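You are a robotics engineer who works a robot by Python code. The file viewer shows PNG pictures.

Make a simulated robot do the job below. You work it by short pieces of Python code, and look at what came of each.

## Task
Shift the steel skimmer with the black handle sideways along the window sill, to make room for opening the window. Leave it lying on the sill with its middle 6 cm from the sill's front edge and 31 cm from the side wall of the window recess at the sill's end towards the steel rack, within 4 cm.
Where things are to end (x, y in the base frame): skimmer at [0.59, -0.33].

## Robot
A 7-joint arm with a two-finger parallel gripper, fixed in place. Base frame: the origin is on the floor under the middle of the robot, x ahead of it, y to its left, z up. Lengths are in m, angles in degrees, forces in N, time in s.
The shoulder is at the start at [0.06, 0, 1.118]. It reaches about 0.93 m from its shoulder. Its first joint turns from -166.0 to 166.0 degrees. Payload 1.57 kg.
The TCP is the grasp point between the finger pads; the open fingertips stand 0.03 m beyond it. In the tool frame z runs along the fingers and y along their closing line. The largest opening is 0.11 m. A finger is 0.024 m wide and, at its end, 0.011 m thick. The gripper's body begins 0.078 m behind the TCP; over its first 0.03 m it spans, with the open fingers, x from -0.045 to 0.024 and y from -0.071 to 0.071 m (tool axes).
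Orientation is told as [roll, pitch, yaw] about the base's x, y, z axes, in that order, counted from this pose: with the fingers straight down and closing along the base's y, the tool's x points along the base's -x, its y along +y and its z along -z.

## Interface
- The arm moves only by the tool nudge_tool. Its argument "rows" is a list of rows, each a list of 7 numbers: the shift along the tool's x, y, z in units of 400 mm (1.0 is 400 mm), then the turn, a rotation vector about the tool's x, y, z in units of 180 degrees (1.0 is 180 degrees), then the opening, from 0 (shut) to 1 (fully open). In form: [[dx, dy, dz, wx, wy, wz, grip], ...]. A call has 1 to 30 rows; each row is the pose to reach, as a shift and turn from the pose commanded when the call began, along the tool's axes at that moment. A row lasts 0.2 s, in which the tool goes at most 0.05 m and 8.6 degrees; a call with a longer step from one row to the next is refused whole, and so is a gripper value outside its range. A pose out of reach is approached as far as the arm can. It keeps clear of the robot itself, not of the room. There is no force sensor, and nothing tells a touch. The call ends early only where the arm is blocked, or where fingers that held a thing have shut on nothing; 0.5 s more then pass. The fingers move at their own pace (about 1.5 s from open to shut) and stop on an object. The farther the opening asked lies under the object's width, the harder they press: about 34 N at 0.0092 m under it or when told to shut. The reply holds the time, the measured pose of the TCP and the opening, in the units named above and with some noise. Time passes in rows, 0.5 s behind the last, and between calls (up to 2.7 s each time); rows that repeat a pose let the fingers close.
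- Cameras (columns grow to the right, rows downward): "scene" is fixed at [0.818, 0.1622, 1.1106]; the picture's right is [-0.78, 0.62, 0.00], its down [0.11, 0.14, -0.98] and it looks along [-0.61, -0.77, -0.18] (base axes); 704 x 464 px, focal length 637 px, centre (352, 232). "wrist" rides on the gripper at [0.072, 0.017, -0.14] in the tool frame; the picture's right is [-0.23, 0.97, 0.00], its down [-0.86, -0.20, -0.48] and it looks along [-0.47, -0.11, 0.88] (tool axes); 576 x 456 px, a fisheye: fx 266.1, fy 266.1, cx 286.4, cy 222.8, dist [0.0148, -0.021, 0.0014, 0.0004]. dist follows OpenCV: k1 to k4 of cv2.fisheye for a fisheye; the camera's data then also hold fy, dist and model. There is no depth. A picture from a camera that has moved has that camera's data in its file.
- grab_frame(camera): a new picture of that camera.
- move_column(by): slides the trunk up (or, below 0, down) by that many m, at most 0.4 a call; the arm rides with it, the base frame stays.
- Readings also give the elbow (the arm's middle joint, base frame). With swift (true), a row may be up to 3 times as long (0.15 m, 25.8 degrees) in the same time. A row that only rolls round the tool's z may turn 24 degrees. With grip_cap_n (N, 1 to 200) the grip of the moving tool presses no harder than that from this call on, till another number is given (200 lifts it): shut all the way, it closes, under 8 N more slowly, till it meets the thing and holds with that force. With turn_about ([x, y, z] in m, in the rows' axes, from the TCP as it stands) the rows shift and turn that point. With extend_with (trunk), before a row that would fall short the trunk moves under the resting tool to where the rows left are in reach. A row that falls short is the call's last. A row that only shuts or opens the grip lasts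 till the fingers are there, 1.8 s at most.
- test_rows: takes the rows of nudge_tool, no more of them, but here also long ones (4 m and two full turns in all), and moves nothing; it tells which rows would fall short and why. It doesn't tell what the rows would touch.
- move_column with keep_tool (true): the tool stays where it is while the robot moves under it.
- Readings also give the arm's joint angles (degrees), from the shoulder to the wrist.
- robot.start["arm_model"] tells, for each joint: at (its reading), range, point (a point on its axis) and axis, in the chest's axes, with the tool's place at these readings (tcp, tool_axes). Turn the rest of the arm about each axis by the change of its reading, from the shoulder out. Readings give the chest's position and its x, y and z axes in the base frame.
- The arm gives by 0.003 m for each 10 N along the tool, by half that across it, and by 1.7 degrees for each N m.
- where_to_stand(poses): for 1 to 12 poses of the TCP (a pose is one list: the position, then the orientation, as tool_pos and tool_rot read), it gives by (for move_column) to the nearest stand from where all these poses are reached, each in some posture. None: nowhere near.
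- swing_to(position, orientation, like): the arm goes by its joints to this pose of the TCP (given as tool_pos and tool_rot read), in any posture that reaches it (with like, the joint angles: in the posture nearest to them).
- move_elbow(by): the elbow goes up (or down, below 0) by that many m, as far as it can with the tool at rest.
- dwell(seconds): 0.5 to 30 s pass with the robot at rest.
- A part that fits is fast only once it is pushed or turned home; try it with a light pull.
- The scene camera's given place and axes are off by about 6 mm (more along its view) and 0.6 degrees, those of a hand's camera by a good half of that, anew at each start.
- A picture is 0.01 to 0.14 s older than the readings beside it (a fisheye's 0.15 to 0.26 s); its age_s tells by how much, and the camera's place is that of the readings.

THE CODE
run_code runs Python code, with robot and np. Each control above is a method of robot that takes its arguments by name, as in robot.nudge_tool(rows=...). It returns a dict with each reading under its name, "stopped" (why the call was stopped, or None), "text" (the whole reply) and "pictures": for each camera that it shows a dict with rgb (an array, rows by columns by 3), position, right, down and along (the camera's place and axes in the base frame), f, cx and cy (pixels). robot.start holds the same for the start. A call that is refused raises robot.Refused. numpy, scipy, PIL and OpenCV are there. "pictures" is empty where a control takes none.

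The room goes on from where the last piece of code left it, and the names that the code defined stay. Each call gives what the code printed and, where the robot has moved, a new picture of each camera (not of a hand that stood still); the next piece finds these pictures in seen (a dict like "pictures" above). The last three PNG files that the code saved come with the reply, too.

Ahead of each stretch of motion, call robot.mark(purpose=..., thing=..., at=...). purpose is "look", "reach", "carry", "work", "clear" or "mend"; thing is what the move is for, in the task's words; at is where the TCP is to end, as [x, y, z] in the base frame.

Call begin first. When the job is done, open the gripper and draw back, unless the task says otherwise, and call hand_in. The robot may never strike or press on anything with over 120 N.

Request:
begin()

```text
The code runs in /workdir/runs/start0.
time_s: 0.0
tool_pos: [0.0334, -0.5402, 1.0626]
tool_rot: [0.0, -0.2, -0.1]
width: 0.1101
joint angles: [92.9, 22.9, 8.9, 74.7, -0.2, 73.5, -92.7]
elbow: [0.0525, -0.1728, 1.3761]
trunk travel left (down, up): [-0.525, 0.065]
chest position: [-0.0001, -0.0004, 1.1171]
chest axes: [[1.0, 0.0004, 0.0], [-0.0004, 1.0, 0.0001], [0.0, -0.0001, 1.0]]
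at 0 s; pictures: scene, wrist
```

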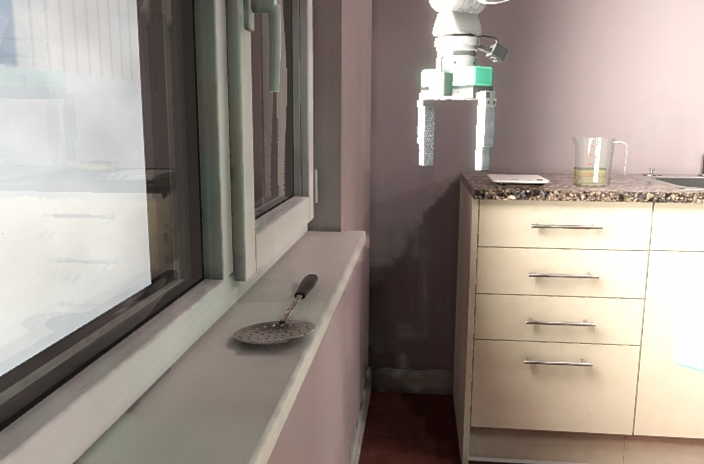

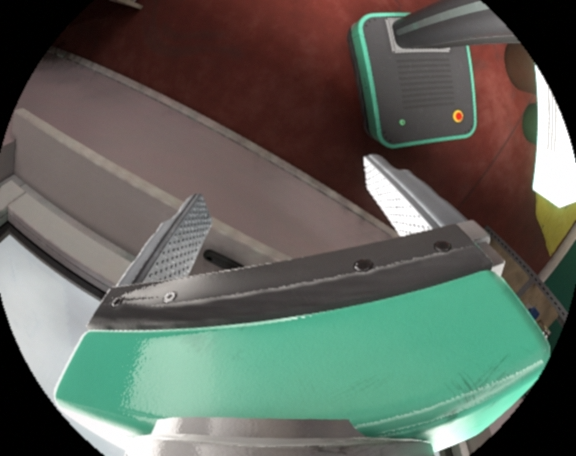

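```python
import json
s=robot.start
for k,v in s.items():
    if k!='pictures': print(k, v)
for c,p in s['pictures'].items():
    print(c,{k:(v if k!='rgb' else v.shape) for k,v in p.items()})
from PIL import Image
im=Image.fromarray(s['pictures']['scene']['rgb'])
im.resize((1408,928),Image.LANCZOS).save('a.png')
im.crop((200,210,400,380)).resize((1200,1020),Image.BICUBIC).save('b.png')
Image.fromarray(s['pictures']['wrist']['rgb']).resize((1440,1140),Image.BICUBIC).save('c.png')
```

```text
stopped None
text time_s: 0.0
tool_pos: [0.0334, -0.5402, 1.0626]
tool_rot: [0.0, -0.2, -0.1]
width: 0.1101
joint angles: [92.9, 22.9, 8.9, 74.7, -0.2, 73.5, -92.7]
elbow: [0.0525, -0.1728, 1.3761]
trunk travel left (down, up): [-0.525, 0.065]
chest position: [-0.0001, -0.0004, 1.1171]
chest axes: [[1.0, 0.0004, 0.0], [-0.0004, 1.0, 0.0001], [0.0, -0.0001, 1.0]]
time_s 0.0
tool_pos [0.0334, -0.5402, 1.0626]
tool_rot [0.0, -0.2, -0.1]
width 0.1101
joint angles [92.9, 22.9, 8.9, 74.7, -0.2, 73.5, -92.7]
elbow [0.0525, -0.1728, 1.3761]
trunk travel left (down, up) [-0.525, 0.065]
chest position [-0.0001, -0.0004, 1.1171]
chest axes [[1.0, 0.0004, 0.0], [-0.0004, 1.0, 0.0001], [0.0, -0.0001, 1.0]]
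arm_model {'at': [92.86, 22.89, 8.88, 74.72, -0.19, 73.51, -92.7], 'range': [[-164.0, 164.0], [-84.0, 118.0], [-26.0, 95.0], [2.0, 147.0], [-84.0, 84.0], [-115.0, 115.0], [-172.0, 172.0]], 'point': [[0.06, 0.0001, -0.164], [0.06, 0.0001, 0.0001], [0.057, -0.0607, 0.1442], [0.0513, -0.1744, 0.2576], [0.0368, -0.4654, 0.2101], [0.0333, -0.5394, 0.1882], [0.0334, -0.5395, 0.1182]], 'axis': [[0.0, -0.0001, -1.0], [0.9988, -0.05, 0.0], [0.9988, -0.05, 0.0], [0.9988, -0.05, 0.0], [0.0141, 0.2834, -0.9589], [0.9989, -0.0468, 0.0009], [0.0009, -0.0002, -1.0]], 'slides': [False, False, False, False, False, False, False], 'tcp': [0.0335, -0.5395, -0.0548], 'tool_axes': [[-1.0, -0.0004, -0.0009], [-0.0004, 1.0, -0.0002], [0.0009, -0.0002, -1.0]]}
scene {'position': array([0.818 , 0.1622, 1.1106]), 'right': array([-0.7833,  0.6217,  0.    ]), 'down': array([ 0.112 ,  0.1412, -0.9836]), 'along': array([-0.6115, -0.7705, -0.1802]), 'f': 637.4, 'cx': 352.0, 'cy': 232.0, 'age_s': 0.038, 'rgb': (464, 704, 3)}
wrist {'position': array([-0.0377, -0.5231,  1.2024]), 'right': array([ 2.261e-01,  9.741e-01, -5.000e-04]), 'down': array([ 0.8554, -0.1983,  0.4784]), 'along': array([ 0.466 , -0.1086, -0.8781]), 'f': 266.1, 'cx': 286.4, 'cy': 222.8, 'fy': 266.1, 'dist': array([ 0.0148, -0.021 ,  0.0014,  0.0004]), 'model': 'fisheye', 'age_s': 0.221, 'rgb': (456, 576, 3)}
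at 0 s; pictures: a.png, b.png, c.png
```

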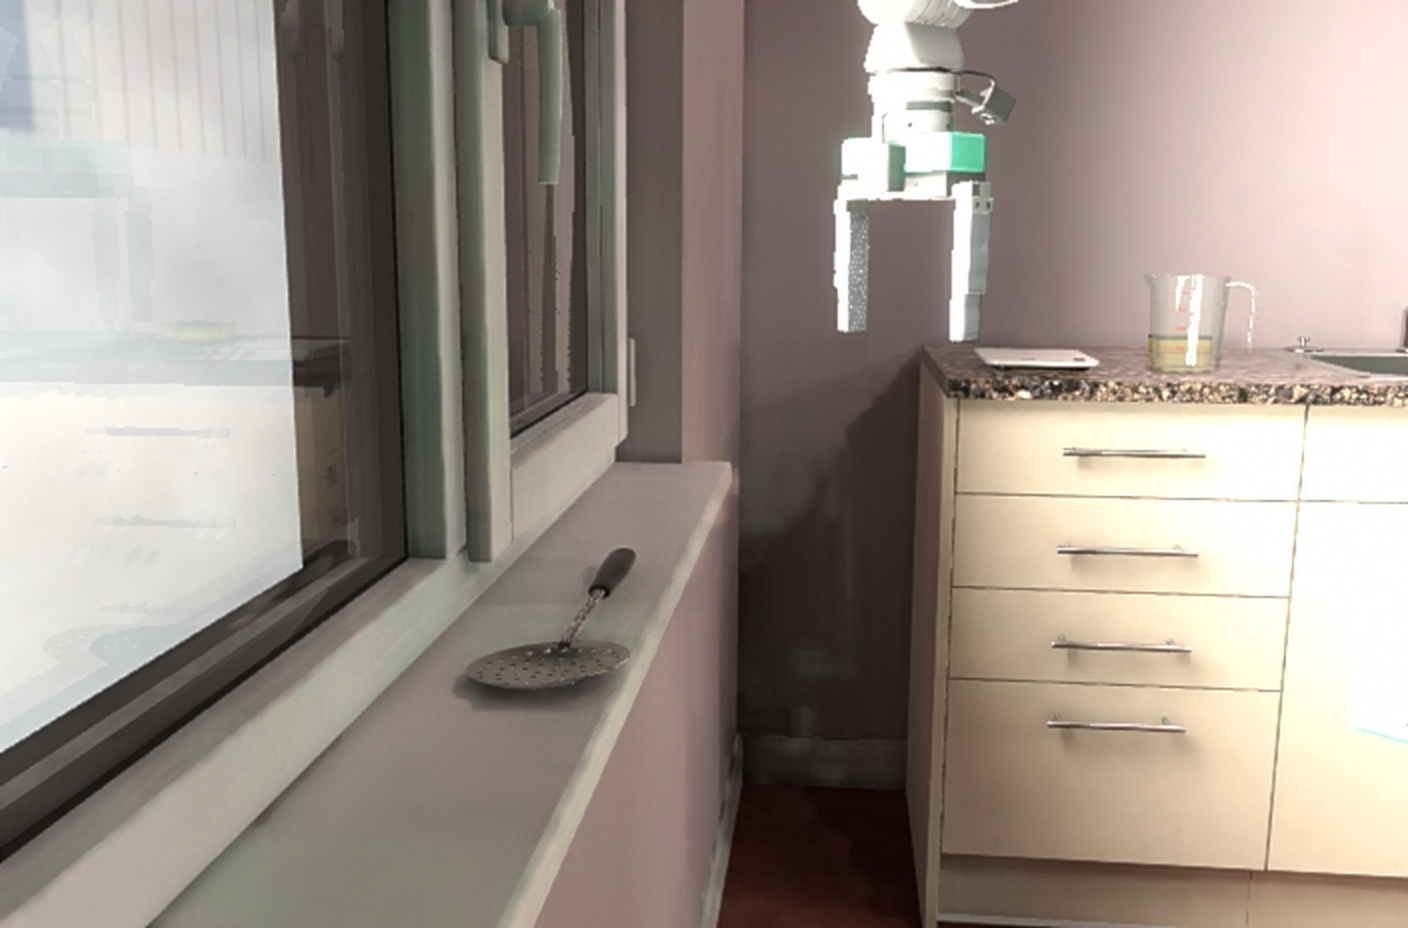

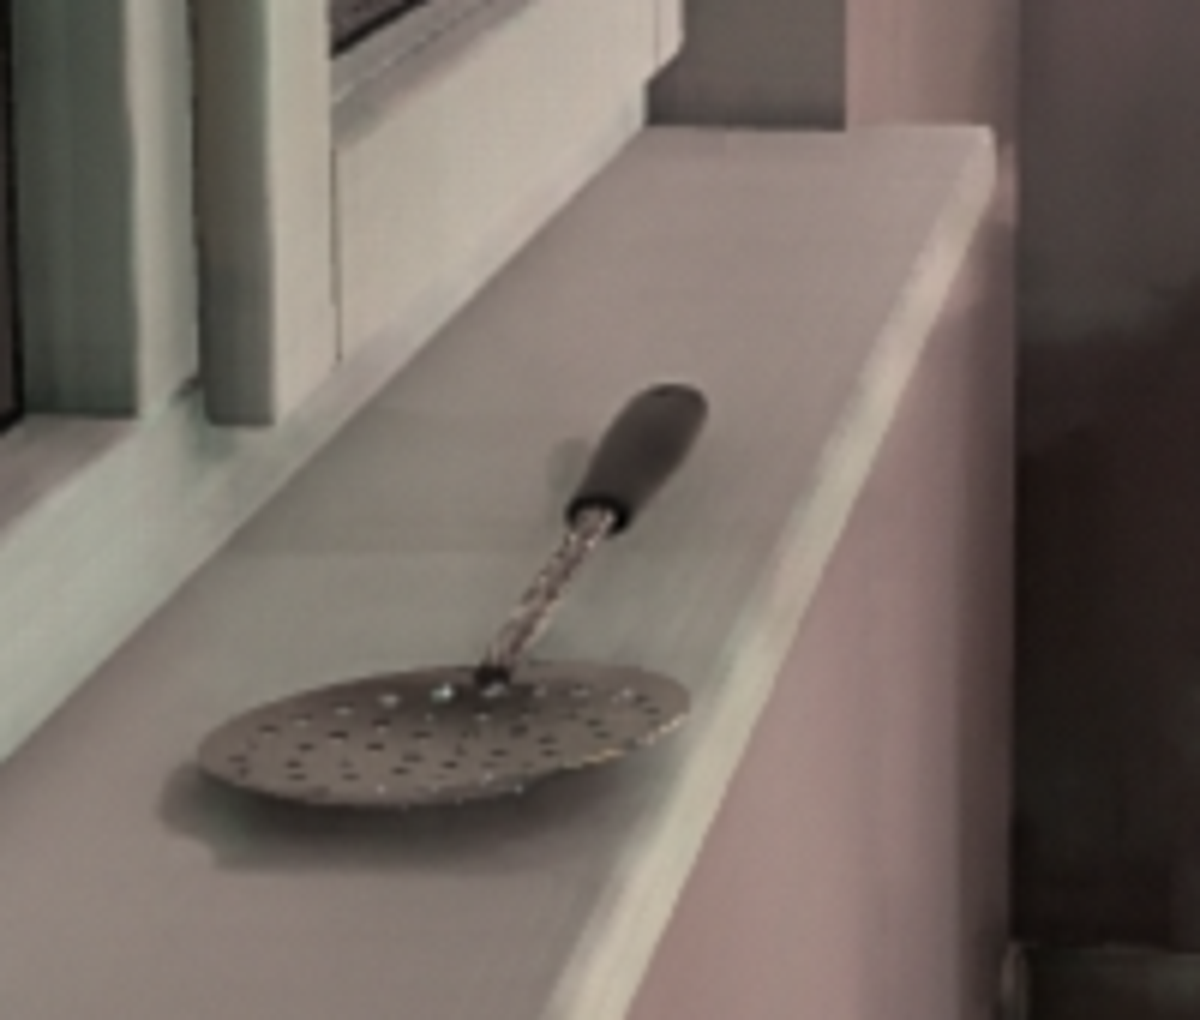

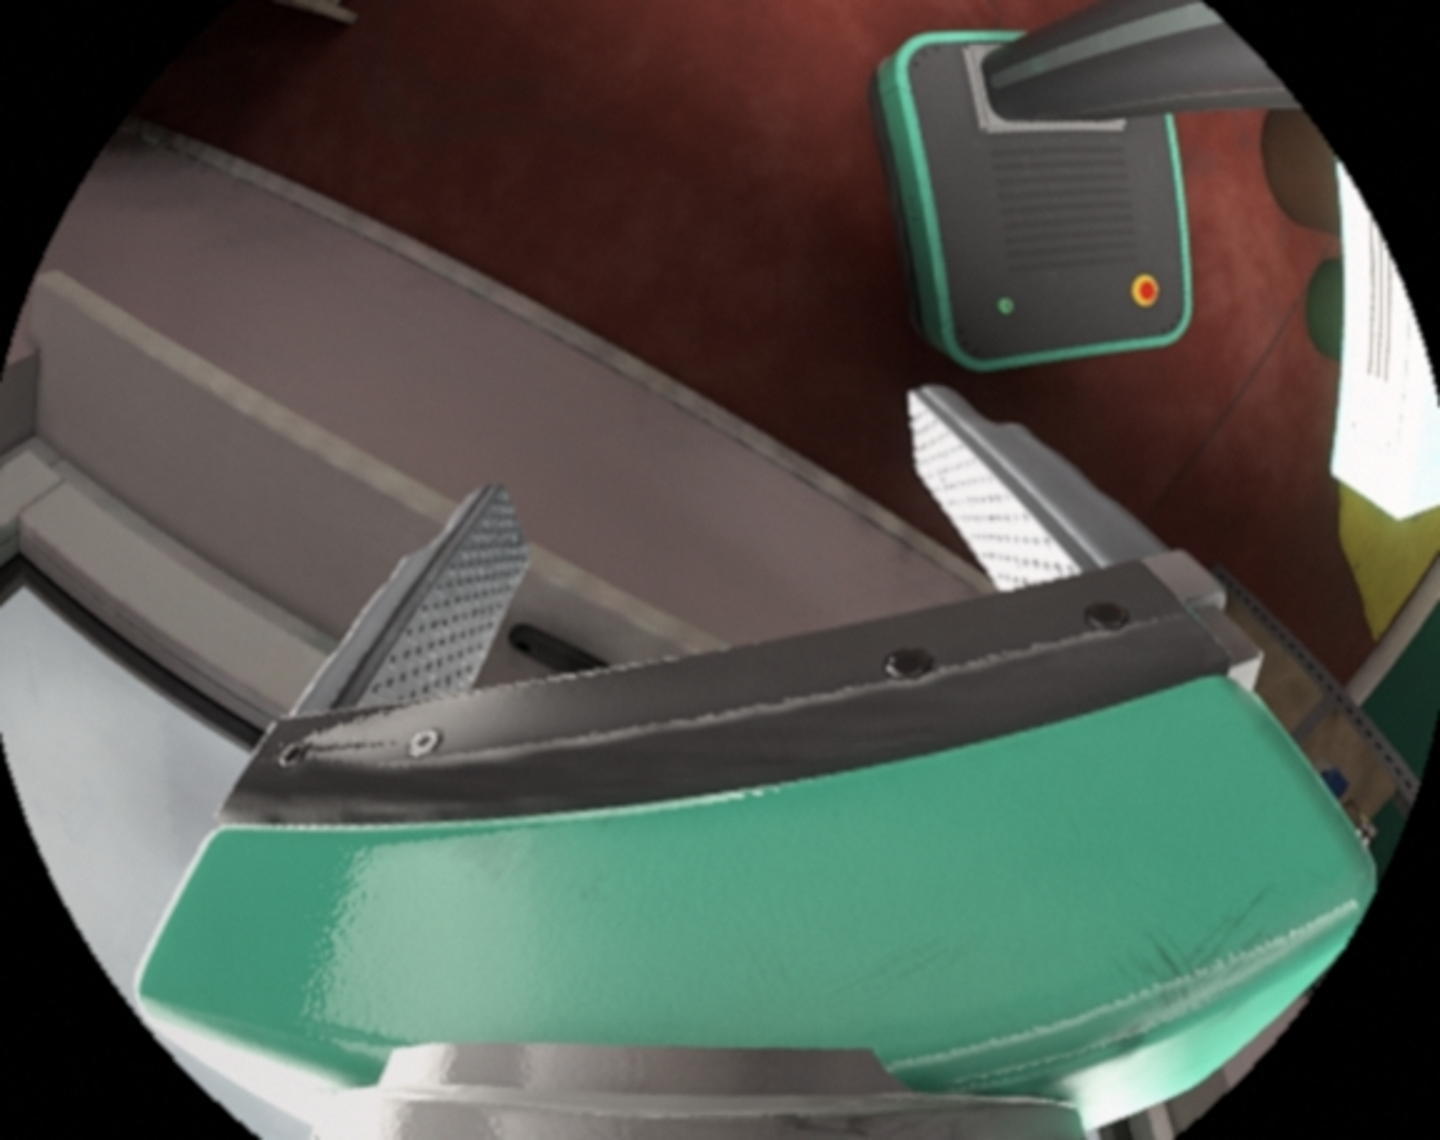

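```python
import cv2
from scipy.spatial.transform import Rotation as Rot
def ray(p,u,v):
    if p.get('model')=='fisheye':
        K=np.array([[p['f'],0,p['cx']],[0,p['fy'],p['cy']],[0,0,1]])
        xd=(u-p['cx'])/p['f']; yd=(v-p['cy'])/p['fy']; rd=np.hypot(xd,yd); th=rd;k=p['dist']
        for i in range(30):
            th=rd/(1+k[0]*th**2+k[1]*th**4+k[2]*th**6+k[3]*th**8)
        d=np.array([xd/rd*np.sin(th),yd/rd*np.sin(th),np.cos(th)])
    else:
        d=np.array([(u-p['cx'])/p['f'],(v-p['cy'])/p['f'],1])
    w=d[0]*p['right']+d[1]*p['down']+d[2]*p['along']
    return np.array(p['position']),w/np.linalg.norm(w)
def proj(p,X):
    d=np.array(X)-p['position']; x,y,z=d@p['right'],d@p['down'],d@p['along']
    if p.get('model')=='fisheye':
        r=np.hypot(x,y);th=np.arctan2(r,z);k=p['dist']
        td=th*(1+k[0]*th**2+k[1]*th**4+k[2]*th**6+k[3]*th**8)
        return np.array([p['cx']+p['f']*td*x/r,p['cy']+p['fy']*td*y/r])
    return np.array([p['cx']+p['f']*x/z,p['cy']+p['f']*y/z])
def tri(*rs):
    A=np.zeros((3,3));b=np.zeros(3)
    for o,d in rs:
        M=np.eye(3)-np.outer(d,d);A+=M;b+=M@o
    X=np.linalg.solve(A,b)
    return X,[np.linalg.norm(np.cross(X-o,d)) for o,d in rs]
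def onz(p,u,v,z):
    o,d=ray(p,u,v);return o+d*(z-o[2])/d[2]
np.set_printoptions(precision=4,suppress=True)
S0=s['pictures']['scene'];W0=s['pictures']['wrist']
def sb(u,v): return (200+(u+.5)/6-.5,210+(v+.5)/6-.5)
def wc(u,v): return ((u+.5)/2.5-.5,(v+.5)/2.5-.5)
print('handle end',tri(ray(S0,*sb(678,388)),ray(W0,*wc(510,632))))
print('hole',tri(ray(S0,*sb(665,394)),ray(W0,*wc(524,644))))
print('sill corner',tri(ray(S0,*sb(990,128)),ray(W0,*wc(48,275))))
print('recess corner',tri(ray(S0,*sb(846,129)),ray(W0,*wc(38,350))))
print('recess back',tri(ray(S0,*sb(645,124)),ray(W0,*wc(36,434))))
for z in (0.86,0.88,0.9,0.92):
    print(z)
    for n,q in dict(corner=sb(990,128),edge1=sb(775,560),edge2=sb(550,1010),edge3=(251,463),back=sb(645,124),back2=sb(0,765),back3=(75,463),bl=sb(195,755),br=sb(692,700),neck=sb(492,675),hs=sb(597,512),he=sb(678,388)).items():
        print('  ',n,onz(S0,*q,z))
```

```text
handle end (array([ 0.191 , -0.7306,  0.8309]), [np.float64(0.007084659910511221), np.float64(0.007084659910511075)])
hole (array([ 0.2015, -0.7229,  0.8326]), [np.float64(0.00655581312523143), np.float64(0.006555813125231633)])
sill corner (array([-0.2247, -1.0843,  0.8093]), [np.float64(0.011316781931314015), np.float64(0.011316781931314303)])
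recess corner (array([-0.173 , -1.1267,  0.8111]), [np.float64(0.006069572220596351), np.float64(0.006069572220596194)])
recess back (array([-0.1055, -1.1821,  0.8126]), [np.float64(0.006121240751051029), np.float64(0.006121240751050955)])
0.86
   corner [-0.0623 -0.9025  0.86  ]
   edge1 [ 0.3244 -0.5105  0.86  ]
   edge2 [ 0.502  -0.3308  0.86  ]
   edge3 [ 0.6094 -0.2197  0.86  ]
   back [ 0.0322 -0.988   0.86  ]
   back2 [ 0.521  -0.4936  0.86  ]
   back3 [ 0.7104 -0.2999  0.86  ]
   bl [ 0.4891 -0.4754  0.86  ]
   br [ 0.3952 -0.4425  0.86  ]
   neck [ 0.4183 -0.4809  0.86  ]
   hs [ 0.3341 -0.5682  0.86  ]
   he [ 0.2506 -0.6543  0.86  ]
0.88
   corner [ 0.0079 -0.8175  0.88  ]
   edge1 [ 0.3638 -0.4568  0.88  ]
   edge2 [ 0.5272 -0.2914  0.88  ]
   edge3 [ 0.626  -0.1892  0.88  ]
   back [ 0.0949 -0.8962  0.88  ]
   back2 [ 0.5447 -0.4412  0.88  ]
   back3 [ 0.719 -0.263  0.88 ]
   bl [ 0.5153 -0.4245  0.88  ]
   br [ 0.429  -0.3943  0.88  ]
   neck [ 0.4502 -0.4296  0.88  ]
   hs [ 0.3727 -0.5099  0.88  ]
   he [ 0.2959 -0.5892  0.88  ]
0.9
   corner [ 0.0782 -0.7325  0.9   ]
   edge1 [ 0.4032 -0.4031  0.9   ]
   edge2 [ 0.5524 -0.2521  0.9   ]
   edge3 [ 0.6427 -0.1587  0.9   ]
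   back [ 0.1576 -0.8044  0.9   ]
   back2 [ 0.5684 -0.3889  0.9   ]
   back3 [ 0.7275 -0.2261  0.9   ]
   bl [ 0.5416 -0.3737  0.9   ]
   br [ 0.4627 -0.346   0.9   ]
   neck [ 0.4821 -0.3783  0.9   ]
   hs [ 0.4114 -0.4516  0.9   ]
   he [ 0.3412 -0.524   0.9   ]
0.92
   corner [ 0.1484 -0.6476  0.92  ]
   edge1 [ 0.4426 -0.3494  0.92  ]
   edge2 [ 0.5776 -0.2127  0.92  ]
   edge3 [ 0.6593 -0.1283  0.92  ]
   back [ 0.2203 -0.7126  0.92  ]
   back2 [ 0.5921 -0.3366  0.92  ]
   back3 [ 0.7361 -0.1892  0.92  ]
   bl [ 0.5678 -0.3228  0.92  ]
   br [ 0.4965 -0.2977  0.92  ]
   neck [ 0.514 -0.327  0.92 ]
   hs [ 0.45   -0.3933  0.92  ]
   he [ 0.3864 -0.4588  0.92  ]
at 0 s; pictures: none, as the robot has not moved
```

```python
from PIL import ImageDraw
def avg(cam,n=6):
    ps=[robot.grab_frame(camera=cam)['pictures'][cam] for i in range(n)]
    p=dict(ps[-1]); p['rgb']=np.mean([q['rgb'].astype(float) for q in ps],0).round().astype(np.uint8)
    for k in ('position','right','down','along'): p[k]=np.mean([q[k] for q in ps],0)
    return p
SA=avg('scene');WA=avg('wrist')
def toolR(rot): return Rot.from_euler('xyz',rot,degrees=True).as_matrix()@np.diag([-1,1,-1.])
def show(p,box,sc,name,pts=(),gamma=1.0):
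    a=(255*(p['rgb']/255.)**gamma).astype(np.uint8)
    im=Image.fromarray(a).crop(box).resize((int((box[2]-box[0])*sc),int((box[3]-box[1])*sc)),Image.BICUBIC)
    d=ImageDraw.Draw(im)
    for X in pts:
        u,v=proj(p,X);u=(u-box[0]+.5)*sc-.5;v=(v-box[1]+.5)*sc-.5
        d.ellipse((u-3,v-3,u+3,v+3),outline=(255,0,0),fill=(255,0,0))
    im.save(name)
    return lambda u,v:(box[0]+(u+.5)/sc-.5,box[1]+(v+.5)/sc-.5)
R=toolR(s['tool_rot']);P=np.array(s['tool_pos'])
tips=[P+R@np.array([x,y,0.03]) for x in(-.012,.012) for y in (-.066,-.055,.055,.066)]
f1=show(SA,(400,40,520,180),8,'a.png',tips)
f2=show(SA,(180,0,380,300),4,'b.png',gamma=.8)
f3=show(WA,(100,120,460,320),4,'c.png',tips,gamma=.8)
print(robot.grab_frame(camera='scene')['text'])
```

```text
taken
at 0 s; pictures: a.png, b.png, c.png
```

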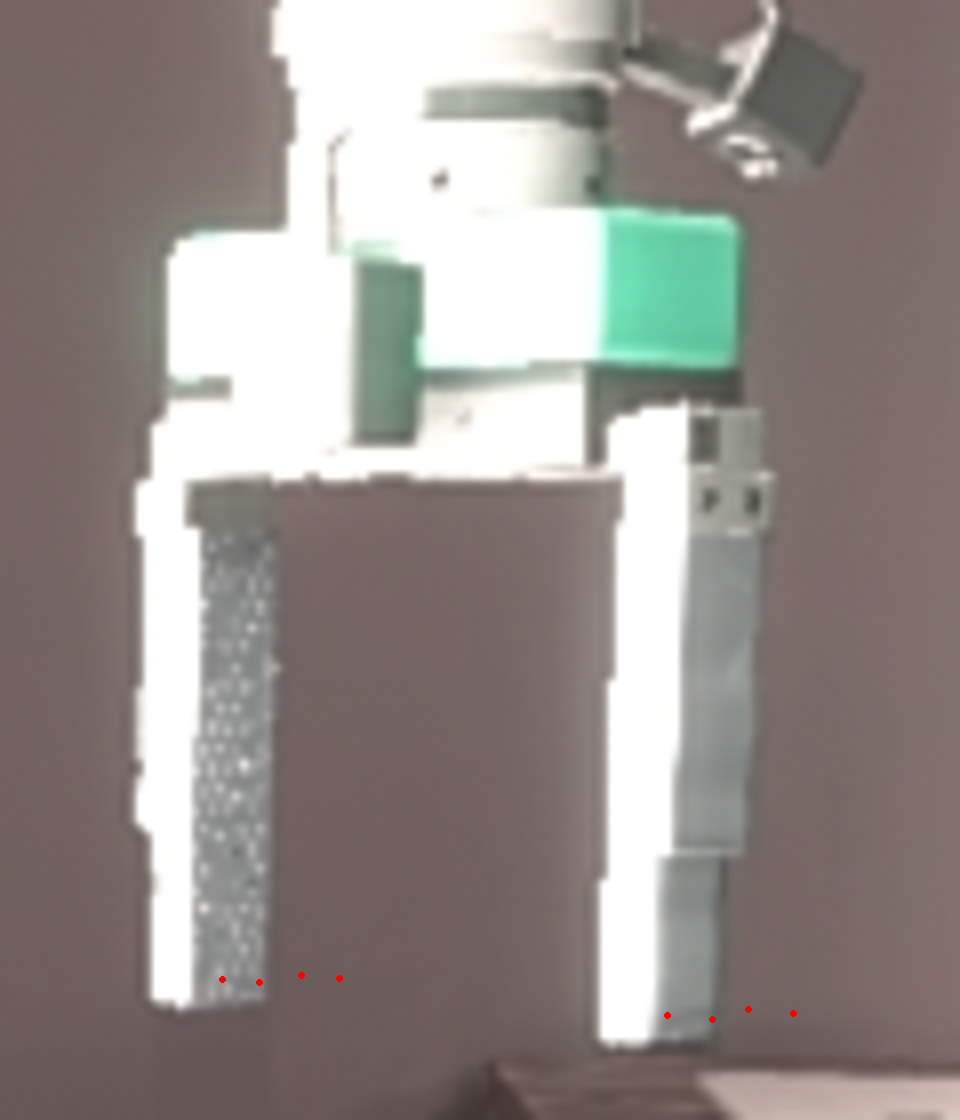

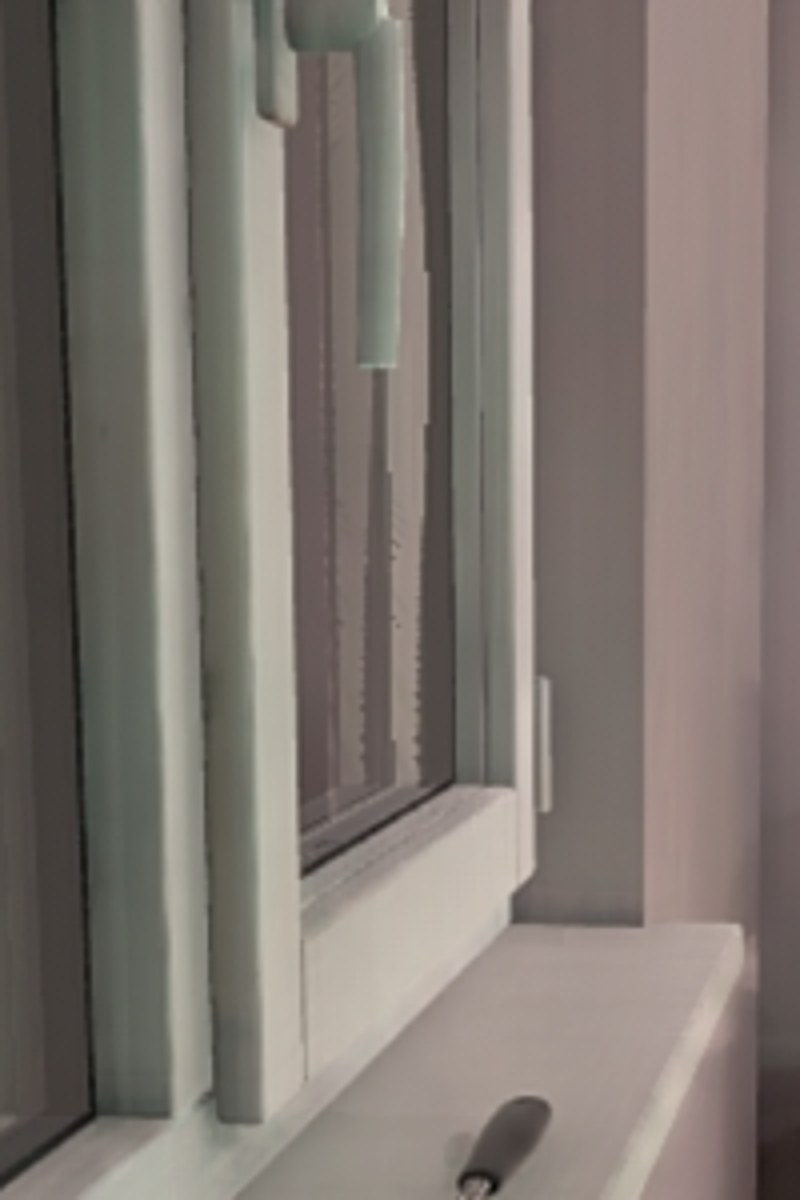

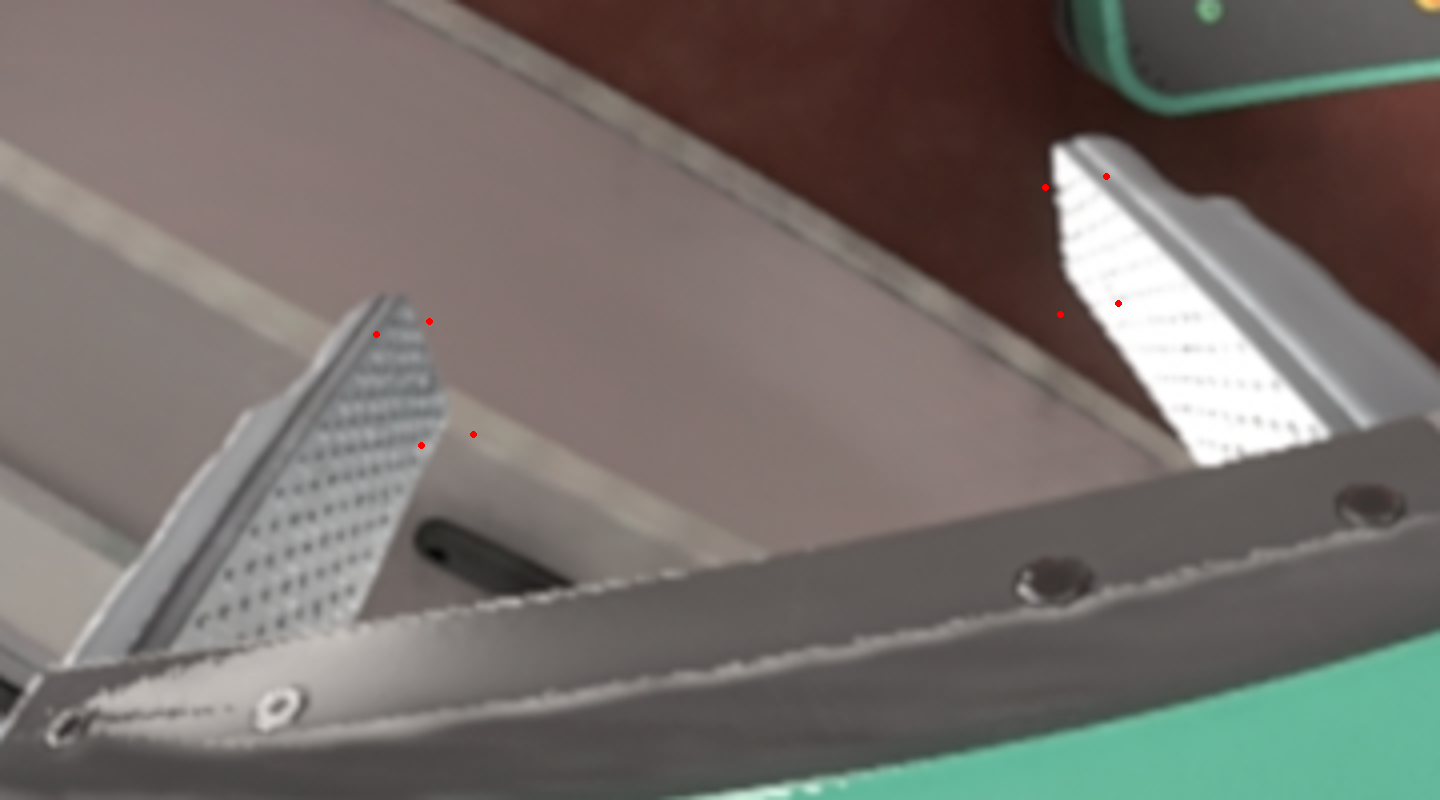

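```python
from scipy.optimize import least_squares
def corr(p,x):
    q=dict(p);B=np.array([p['right'],p['down'],p['along']]).T
    q['position']=p['position']+B@x[:3]
    B2=B@Rot.from_rotvec(x[3:6]).as_matrix()
    q['right'],q['down'],q['along']=B2.T
    return q
def T(x,y,z,P=P,R=R): return P+R@np.array([x,y,z])
known=[('s',SA,T(-.012,-.066,.03),f1(153,1003)),('s',SA,T(-.012,-.055,.03),f1(190,1007)),('s',SA,T(.012,-.055,.03),f1(264,1001)),
('s',SA,T(-.012,.055,.03),f1(601,1044)),('s',SA,T(-.012,.066,.03),f1(645,1049)),('s',SA,T(.012,.066,.03),f1(718,1042)),
('w',WA,T(.012,-.055,.03),f3(408,294)),('w',WA,T(-.012,-.055,.03),f3(449,410)),('w',WA,T(.012,.055,.03),f3(1053,146)),('w',WA,T(-.012,.055,.03),f3(1066,272))]
free={'hole':[('s',SA,sb(665,394)),('w',WA,f3(440,549))],
 'corner':[('s',SA,sb(992,126)),('w',WA,wc(48,275))],
 'rc':[('s',SA,sb(846,129)),('w',WA,wc(38,350))],
 'rb':[('s',SA,sb(645,124)),('w',WA,wc(36,434))]}
def solve(known,free,extra=None):
    names=list(free)
    x0=np.concatenate([np.zeros(12)]+[tri(*[ray(p,*uv) for c,p,uv in free[n]])[0] for n in names])
    def res(x):
        cx={'s':x[:6],'w':x[6:12]};r=[]
        r+=list(x[:6]/np.array([.005,.005,.01,.009,.009,.009]));r+=list(x[6:12]/np.array([.003,.003,.006,.005,.005,.005]))
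        for c,p,X,uv in known: r+=list((proj(corr(p,cx[c]),X)-uv)/0.8)
        for i,n in enumerate(names):
            for c,p,uv in free[n]: r+=list((proj(corr(p,cx[c]),x[12+3*i:15+3*i])-uv)/1.0)
        if extra: r+=list(extra(cx,{n:x[12+3*i:15+3*i] for i,n in enumerate(names)}))
        return np.array(r)
    o=least_squares(res,x0,x_scale=0.01)
    return o.x[:6],o.x[6:12],{n:o.x[12+3*i:15+3*i] for i,n in enumerate(names)},o
def extra(cx,pts):
    return [(pts['rc'][2]-pts['rb'][2])/.001,(pts['rc'][2]-pts['corner'][2])/.002]
xs,xw,pts,o=solve(known,free,extra)
print(xs,xw,pts,o.fun.round(1))
SC=corr(SA,xs);WC=corr(WA,xw)
zs=pts['rc'][2]
e=[onz(SC,*q,zs) for q in (sb(990,128),sb(775,560),sb(550,1010),(251,463))]
b=[onz(SC,*q,zs) for q in (sb(645,124),sb(0,765),(75,463))]
print(e,b)
print(np.degrees(np.arctan2(*(e[-1]-e[0])[[1,0]])),np.degrees(np.arctan2(*(b[-1]-b[0])[[1,0]])))
print([onz(WC,*q,zs) for q in (f3(0,190),f3(310,358),f3(700,560))])
f1=show(SA,(60,330,340,464),5,'a.png',gamma=.8)
f2=show(SA,(220,262,340,356),10,'b.png',gamma=.7)
```

```text
[-0.0001 -0.0027  0.003   0.0011  0.0148 -0.0079] [ 0.0015  0.0043  0.0094 -0.0037 -0.0005  0.0035] {'hole': array([ 0.1951, -0.71  ,  0.8419]), 'corner': array([-0.2067, -1.0345,  0.8289]), 'rc': array([-0.1583, -1.0777,  0.829 ]), 'rb': array([-0.0957, -1.1329,  0.829 ])} [-0.  -0.5  0.3  0.1  1.6 -0.9  0.5  1.4  1.6 -0.7 -0.1  0.7 -0.2 -0.1
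 -0.2 -0.2  0.7  0.1 -0.7 -0.1 -0.6 -0.3  0.5  0.  -0.6 -1.6  1.2 -0.2
 -0.7 -0.5  0.4  2.3  0.3  0.2 -0.2  0.3  1.1  0.7 -0.6  0.9 -0.4 -0.3
  0.3 -0.4 -0.1 -0.1  0.1 -0.1 -0.   0.1]
[array([-0.207 , -1.0404,  0.829 ]), array([ 0.2431, -0.5951,  0.829 ]), array([ 0.4482, -0.3925,  0.829 ]), array([ 0.5718, -0.2677,  0.829 ])] [array([-0.0956, -1.1325,  0.829 ]), array([ 0.4688, -0.574 ,  0.829 ]), array([ 0.6855, -0.3571,  0.829 ])]
44.77508343875614 44.791506641522474
[array([-0.0096, -0.8518,  0.829 ]), array([ 0.102 , -0.7358,  0.829 ]), array([ 0.2328, -0.6057,  0.829 ])]
at 0 s; pictures: a.png, b.png
```

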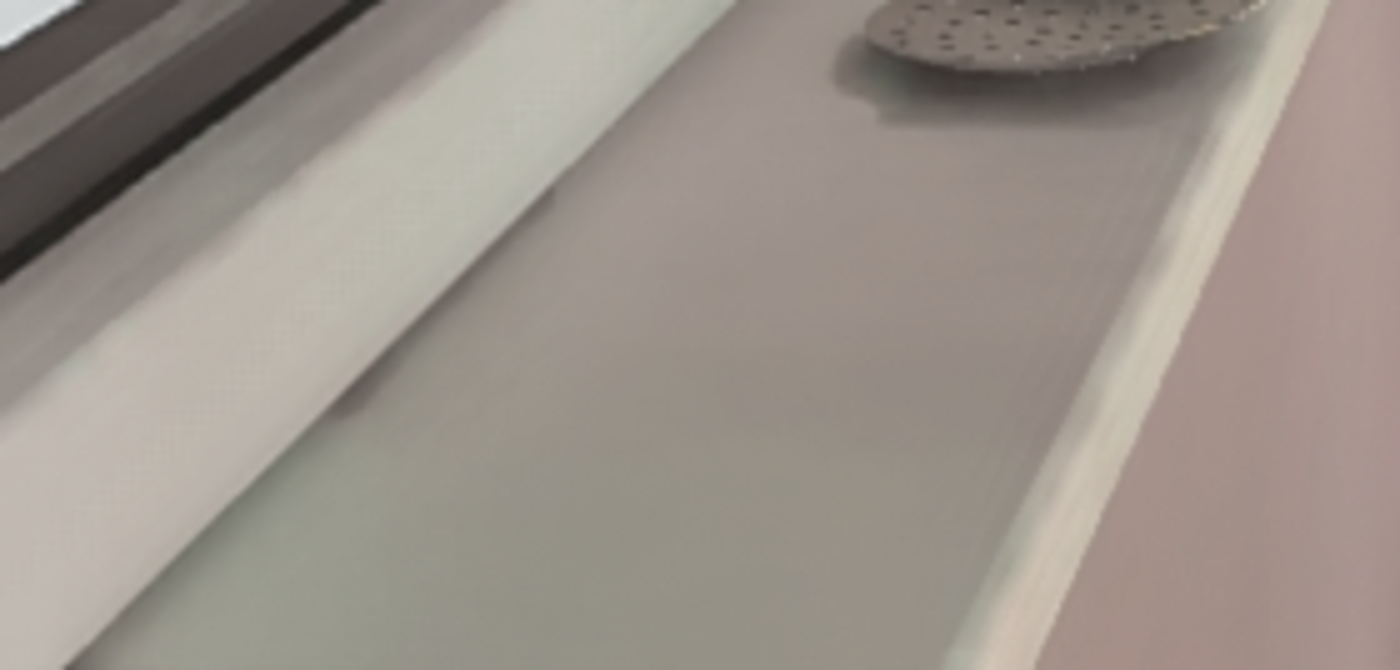

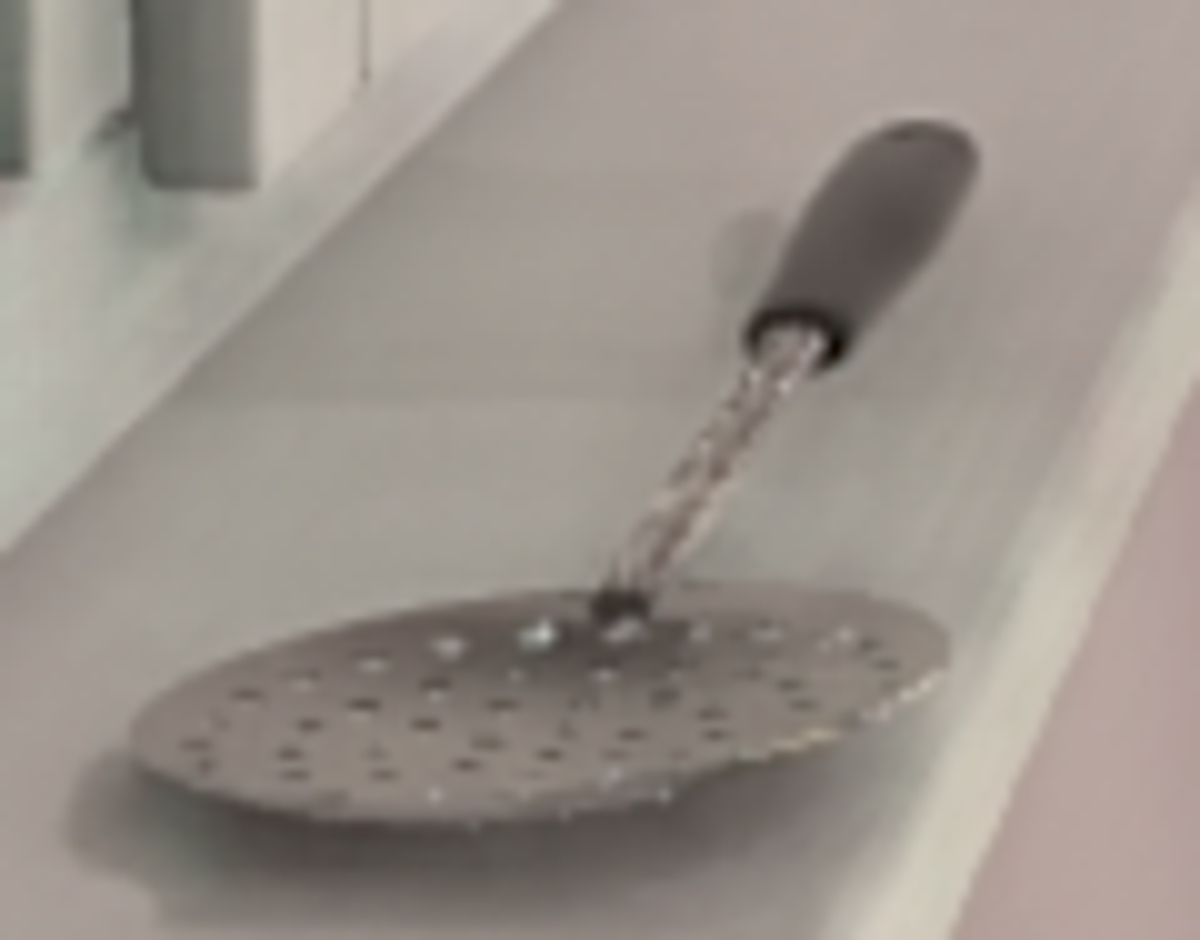

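```python
ang=np.radians(44.8);A=np.array([np.cos(ang),np.sin(ang),0]);N=np.array([np.sin(ang),-np.cos(ang),0]);Z=np.array([0,0,1.])
def anz(X): return np.array([np.dot(X,A),np.dot(X,N),X[2]])
def xyz(a,n,z): return a*A+n*N+z*Z
def onp(p,u,v,ax,val):
    o,d=ray(p,u,v);return o+d*(val-o@ax)/(d@ax)
sb0=anz(onp(SC,234,279.6,N,.7364));print('sash back',sb0)
print('sash front',anz(onp(SC,245.1,280.1,A,sb0[0])))
print('win handle tip',anz(onp(SC,279,91.5,A,sb0[0]-.03)),anz(onp(SC,281,10,A,sb0[0]-.03)))
for z in (.84,.85,.86):
    print(z,[anz(onz(SC,*f2(*q),z)) for q in ((797,340),(620,605),(130,740),(950,655),(470,820))])
print('goal',anz([.59,-.33,0]))
def leanR(lean,dyaw=0):
    return Rot.from_rotvec(Z*np.radians(dyaw)).as_matrix()@toolR([-lean,0,44.8])
print(anz(leanR(12)[:,2]))
from scipy.spatial.transform import Slerp
def mkrows(P0,R0,poses):
    rows=[]
    for p,r,g in poses:
        rows.append([*map(float,R0.T@(p-P0)/.4),*map(float,Rot.from_matrix(R0.T@r).as_rotvec()/np.pi),float(g)])
    return rows
def ease(t): return t*t*(3-2*t)
def bez(cp,t):
    cp=[np.array(c,float) for c in cp]
    while len(cp)>1: cp=[a*(1-t)+b*t for a,b in zip(cp,cp[1:])]
    return cp[0]
def path(cp,R0,R1,g0,g1,n):
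    sl=Slerp([0,1],Rot.from_matrix([R0,R1]))
    return [(bez(cp,ease(i/n)),sl(ease(i/n)).as_matrix(),g0+(g1-g0)*ease(i/n)) for i in range(1,n+1)]
Rg=leanR(12)
H=xyz(-.28,.645,.85)
Ppre=H-Rg[:,2]*.10
P0=np.array([0.0334,-0.5400,1.0624]);R0=toolR([0,-0.05,0])
ps=path([P0,Ppre-Rg[:,2]*.08,Ppre],R0,Rg,1,.45,12)
rows=mkrows(P0,R0,ps)
print(robot.test_rows(rows=rows+mkrows(P0,R0,[(H-Rg[:,2]*.02,Rg,.4),(H-Rg[:,2]*.06+A*.2,Rg,.4),(H-Rg[:,2]*.02+A*.39,Rg,.4)]))['text'])
print(Ppre)
```

```text
sash back [-0.2266  0.7364  0.8659]
sash front [-0.2266  0.7191  0.8658]
win handle tip [-0.2566  0.6705  1.1473] [-0.2566  0.6663  1.2624]
0.84 [array([-0.2431,  0.6389,  0.84  ]), array([-0.1137,  0.6386,  0.84  ]), array([-0.0532,  0.6881,  0.84  ]), array([-0.0994,  0.5915,  0.84  ]), array([-0.0309,  0.6392,  0.84  ])]
0.85 [array([-0.2088,  0.6324,  0.85  ]), array([-0.0842,  0.6321,  0.85  ]), array([-0.0259,  0.6798,  0.85  ]), array([-0.0704,  0.5867,  0.85  ]), array([-0.0044,  0.6327,  0.85  ])]
0.86 [array([-0.1746,  0.6259,  0.86  ]), array([-0.0547,  0.6256,  0.86  ]), array([0.0014, 0.6715, 0.86  ]), array([-0.0414,  0.582 ,  0.86  ]), array([0.0221, 0.6262, 0.86  ])]
goal [0.1861 0.6499 0.    ]
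[ 0.      0.2079 -0.9781]
every row is in reach
[ 0.2412 -0.6402  0.9478]
at 0 s; pictures: scene, wrist
```

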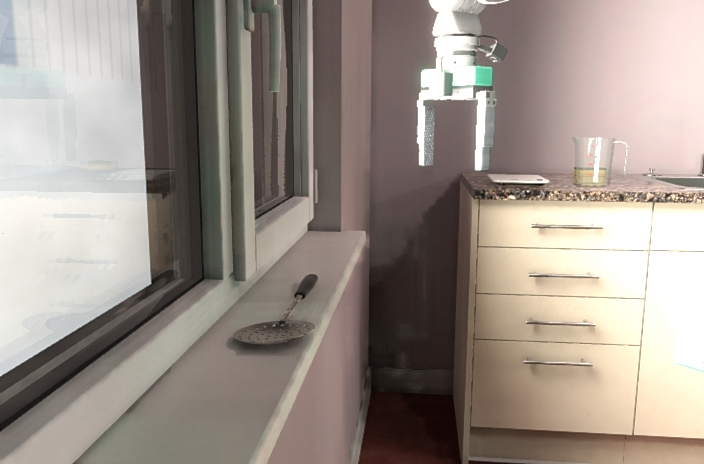

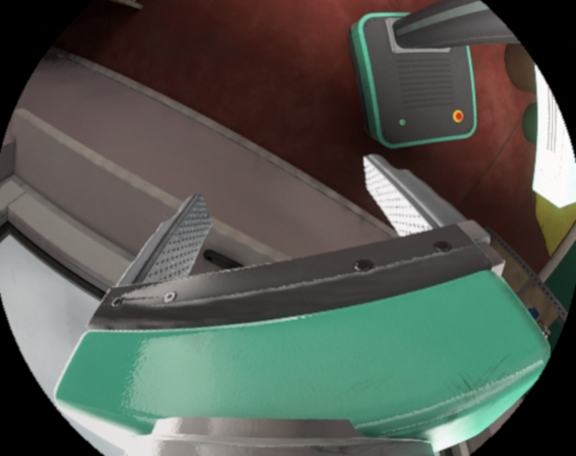

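```python
H=xyz(-.265,.639,.845)
Ppre=H-Rg[:,2]*.095
ps=path([P0,Ppre-Rg[:,2]*.08,Ppre],R0,Rg,1,.45,11)
robot.mark(purpose='reach',thing='steel skimmer with the black handle',at=list(map(float,H-Rg[:,2]*.022)))
r=robot.nudge_tool(rows=mkrows(P0,R0,ps));print(r['text'],Ppre,Rot.from_matrix(Rg@np.diag([-1,1,-1.])).as_euler('xyz',degrees=True))
r1=r
S1=avg('scene');W1=avg('wrist')
P1=np.array(r['tool_pos']);R1=toolR(r['tool_rot']);w=r['width']/2
tips=[T(x,y,.03,P1,R1) for x in(-.012,.012) for y in (-w-.011,-w,w,w+.011)]
f1=show(corr(S1,xs),(270,180,370,310),8,'a.png',tips+[pts['hole']],gamma=.8)
f3=show(corr(W1,xw),(160,60,420,320),4.5,'c.png',tips+[pts['hole']],gamma=.7)
```

```text
time_s: 2.6
tool_pos: [0.2484, -0.6247, 0.937]
tool_rot: [-11.7, 0.2, 44.8]
width: 0.051
joint angles: [76.7, 43.6, 11.3, 59.1, -10.6, 55.4, -112.2]
elbow: [0.117, -0.2505, 1.2938]
joints allow a turn about the tool's z of: [280.0, -60.0]
trunk travel left (down, up): [-0.525, 0.065]
chest position: [-0.0002, -0.0004, 1.1171]
chest axes: [[1.0, 0.0, 0.0001], [0.0, 1.0, 0.0001], [-0.0001, -0.0001, 1.0]] [ 0.2483 -0.6261  0.9379] [-12.    0.   44.8]
at 3 s; pictures: scene, wrist, a.png, c.png
```

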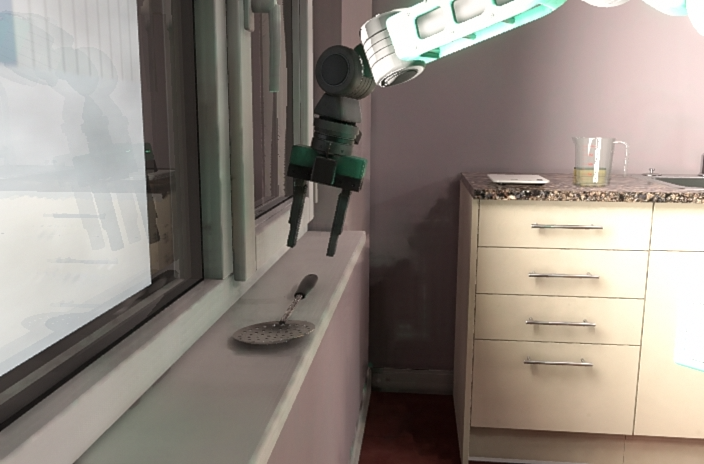

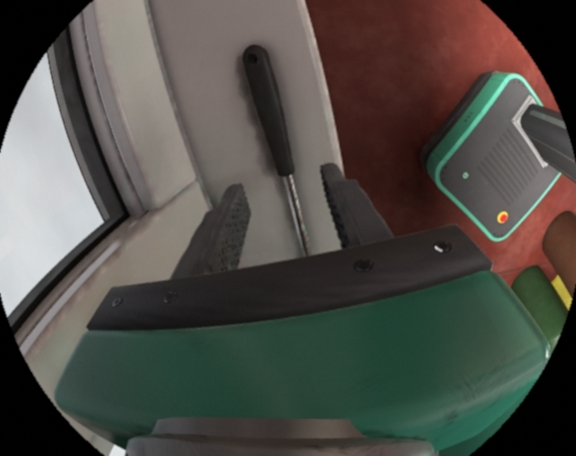

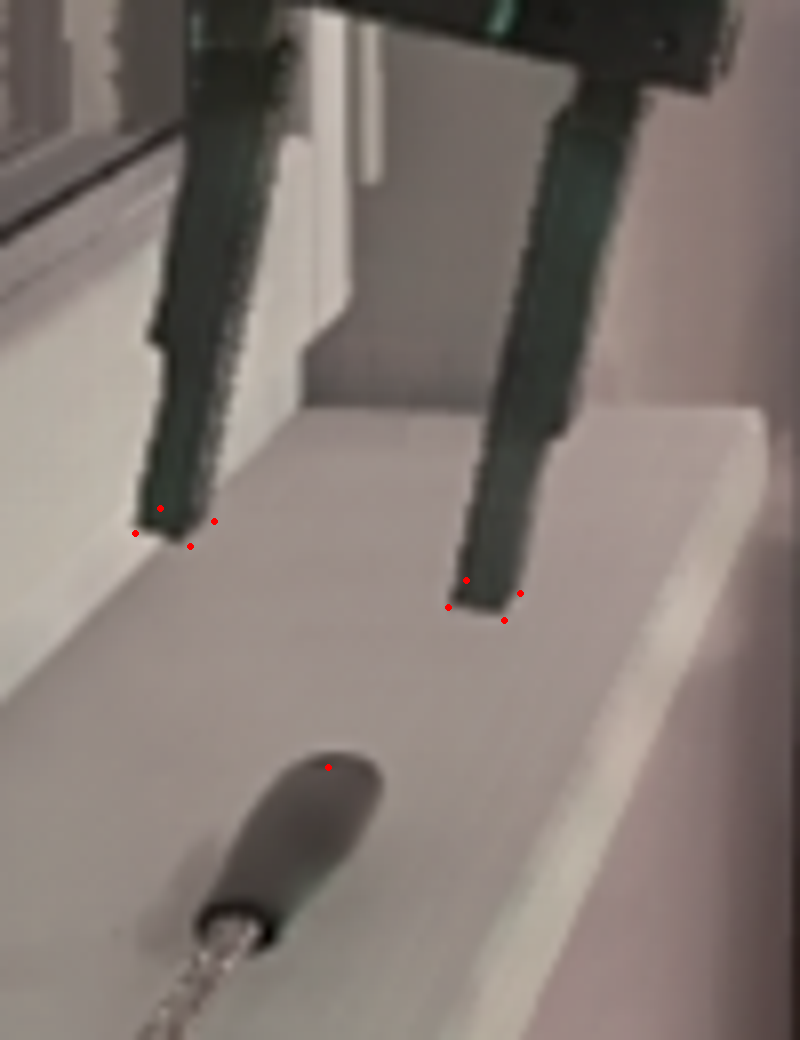

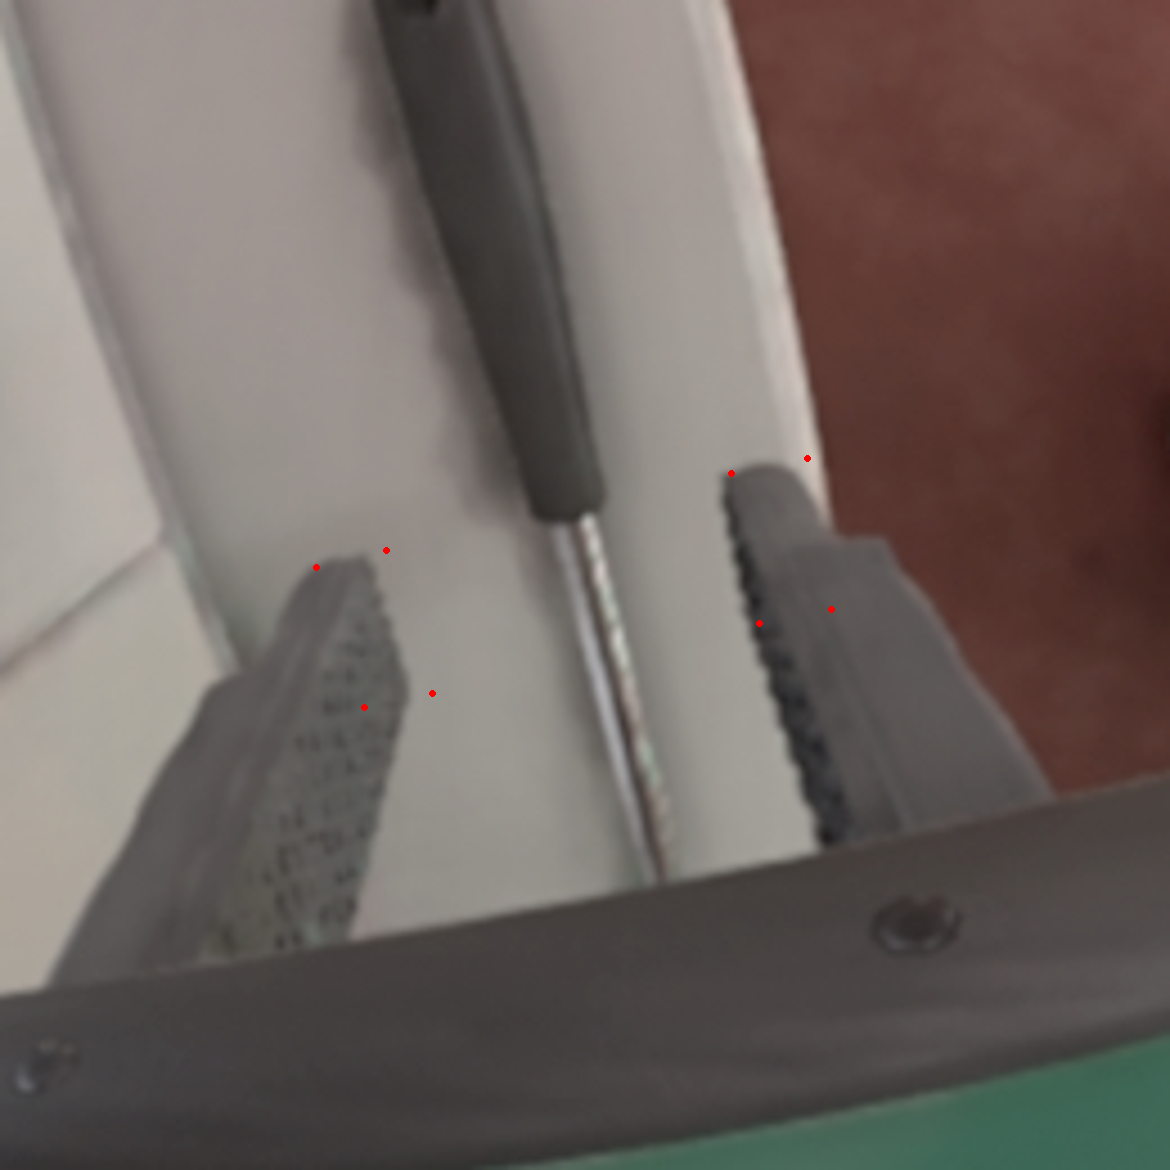

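```python
f4=show(W1,(220,30,320,190),7,'b.png',gamma=.55)
def T1(x,y,z): return T(x,y,z,P1,R1)
known2=known+[('s',S1,T1(-.012,-w-.011,.03),f1(134,531)),('s',S1,T1(-.012,-w,.03),f1(186,543)),('s',S1,T1(-.012,w,.03),f1(449,604)),('s',S1,T1(-.012,w+.011,.03),f1(502,616)),
('w',W1,T1(.012,-w,.03),f3(372,555)),('w',W1,T1(-.012,-w,.03),f3(413,694)),('w',W1,T1(.012,w,.03),f3(722,474))]
free2=dict(free);free2['hole']=free['hole']+[('w',W1,(253.5,58.5))]
free2['joint']=[('s',S1,f1(237,929)),('w',W1,f3(571,515))]
xs,xw,pts,o=solve(known2,free2,extra)
print(xs,xw,{k:anz(v) for k,v in pts.items()},o.fun.round(1))
SC=corr(S1,xs);WC=corr(W1,xw)
print([anz(onz(SC,*q,.829)) for q in (sb(990,128),sb(775,560),sb(550,1010),(251,463))])
print([anz(onz(WC,*f3(*q),.829)) for q in ((690,0),(740,230),(785,450),(725,0),(770,230),(815,450))])
print([anz(onz(SC,*q,.829)) for q in (sb(645,124),sb(0,765),(73,463))])
print([anz(onz(WC,*f3(*q),.829)) for q in ((10,20),(110,300),(235,640))])
print('handle',[anz(onz(WC,*f3(*q),.84)) for q in ((530,500),(605,490),(465,310),(570,290),(410,150),(530,130))])
```

```text
[ 0.0008 -0.0024  0.0018  0.001   0.014  -0.009 ] [ 0.0029  0.0037  0.01   -0.006  -0.002   0.0031] {'hole': array([-0.36  ,  0.6428,  0.8416]), 'corner': array([-0.8755,  0.5887,  0.8284]), 'rc': array([-0.8717,  0.6537,  0.8285]), 'rb': array([-0.8664,  0.7371,  0.8285]), 'joint': array([-0.2514,  0.6415,  0.837 ])} [ 0.2 -0.5  0.2  0.1  1.6 -1.   1.   1.2  1.7 -1.2 -0.4  0.6 -0.1 -0.2
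 -0.1 -0.3  0.8  0.  -0.8 -0.2 -0.7 -0.3  0.5 -0.  -2.7 -1.2 -0.8  0.1
 -2.2 -0.4 -1.   2.6  0.3 -0.1  0.8  0.1 -0.1  0.2  0.3  0.4  1.9 -0.9
  3.3  0.1  0.9 -0.  -0.7  0.3  0.1  1.1  0.6 -0.5  1.1  0.8 -0.7  0.9
 -0.4 -0.3  0.3 -0.4 -0.1 -0.1  0.1 -0.1 -0.6 -0.2  0.4 -0.1 -0.   0.1]
[array([-0.8776,  0.5927,  0.829 ]), array([-0.245 ,  0.5932,  0.829 ]), array([0.0431, 0.5936, 0.829 ]), array([0.2186, 0.592 , 0.829 ])]
[array([-0.3475,  0.5974,  0.829 ]), array([-0.3016,  0.5976,  0.829 ]), array([-0.2559,  0.597 ,  0.829 ]), array([-0.3462,  0.591 ,  0.829 ]), array([-0.3006,  0.5919,  0.829 ]), array([-0.2551,  0.591 ,  0.829 ])]
[array([-0.8627,  0.7363,  0.829 ]), array([-0.0696,  0.7369,  0.829 ]), array([0.2369, 0.737 , 0.829 ])]
[array([-0.391 ,  0.7408,  0.829 ]), array([-0.3196,  0.7366,  0.829 ]), array([-0.2315,  0.7352,  0.829 ])]
handle [array([-0.2569,  0.6487,  0.84  ]), array([-0.2565,  0.6329,  0.84  ]), array([-0.2979,  0.6517,  0.84  ]), array([-0.2975,  0.6304,  0.84  ]), array([-0.3312,  0.654 ,  0.84  ]), array([-0.3291,  0.6305,  0.84  ])]
at 3 s; pictures: b.png
```

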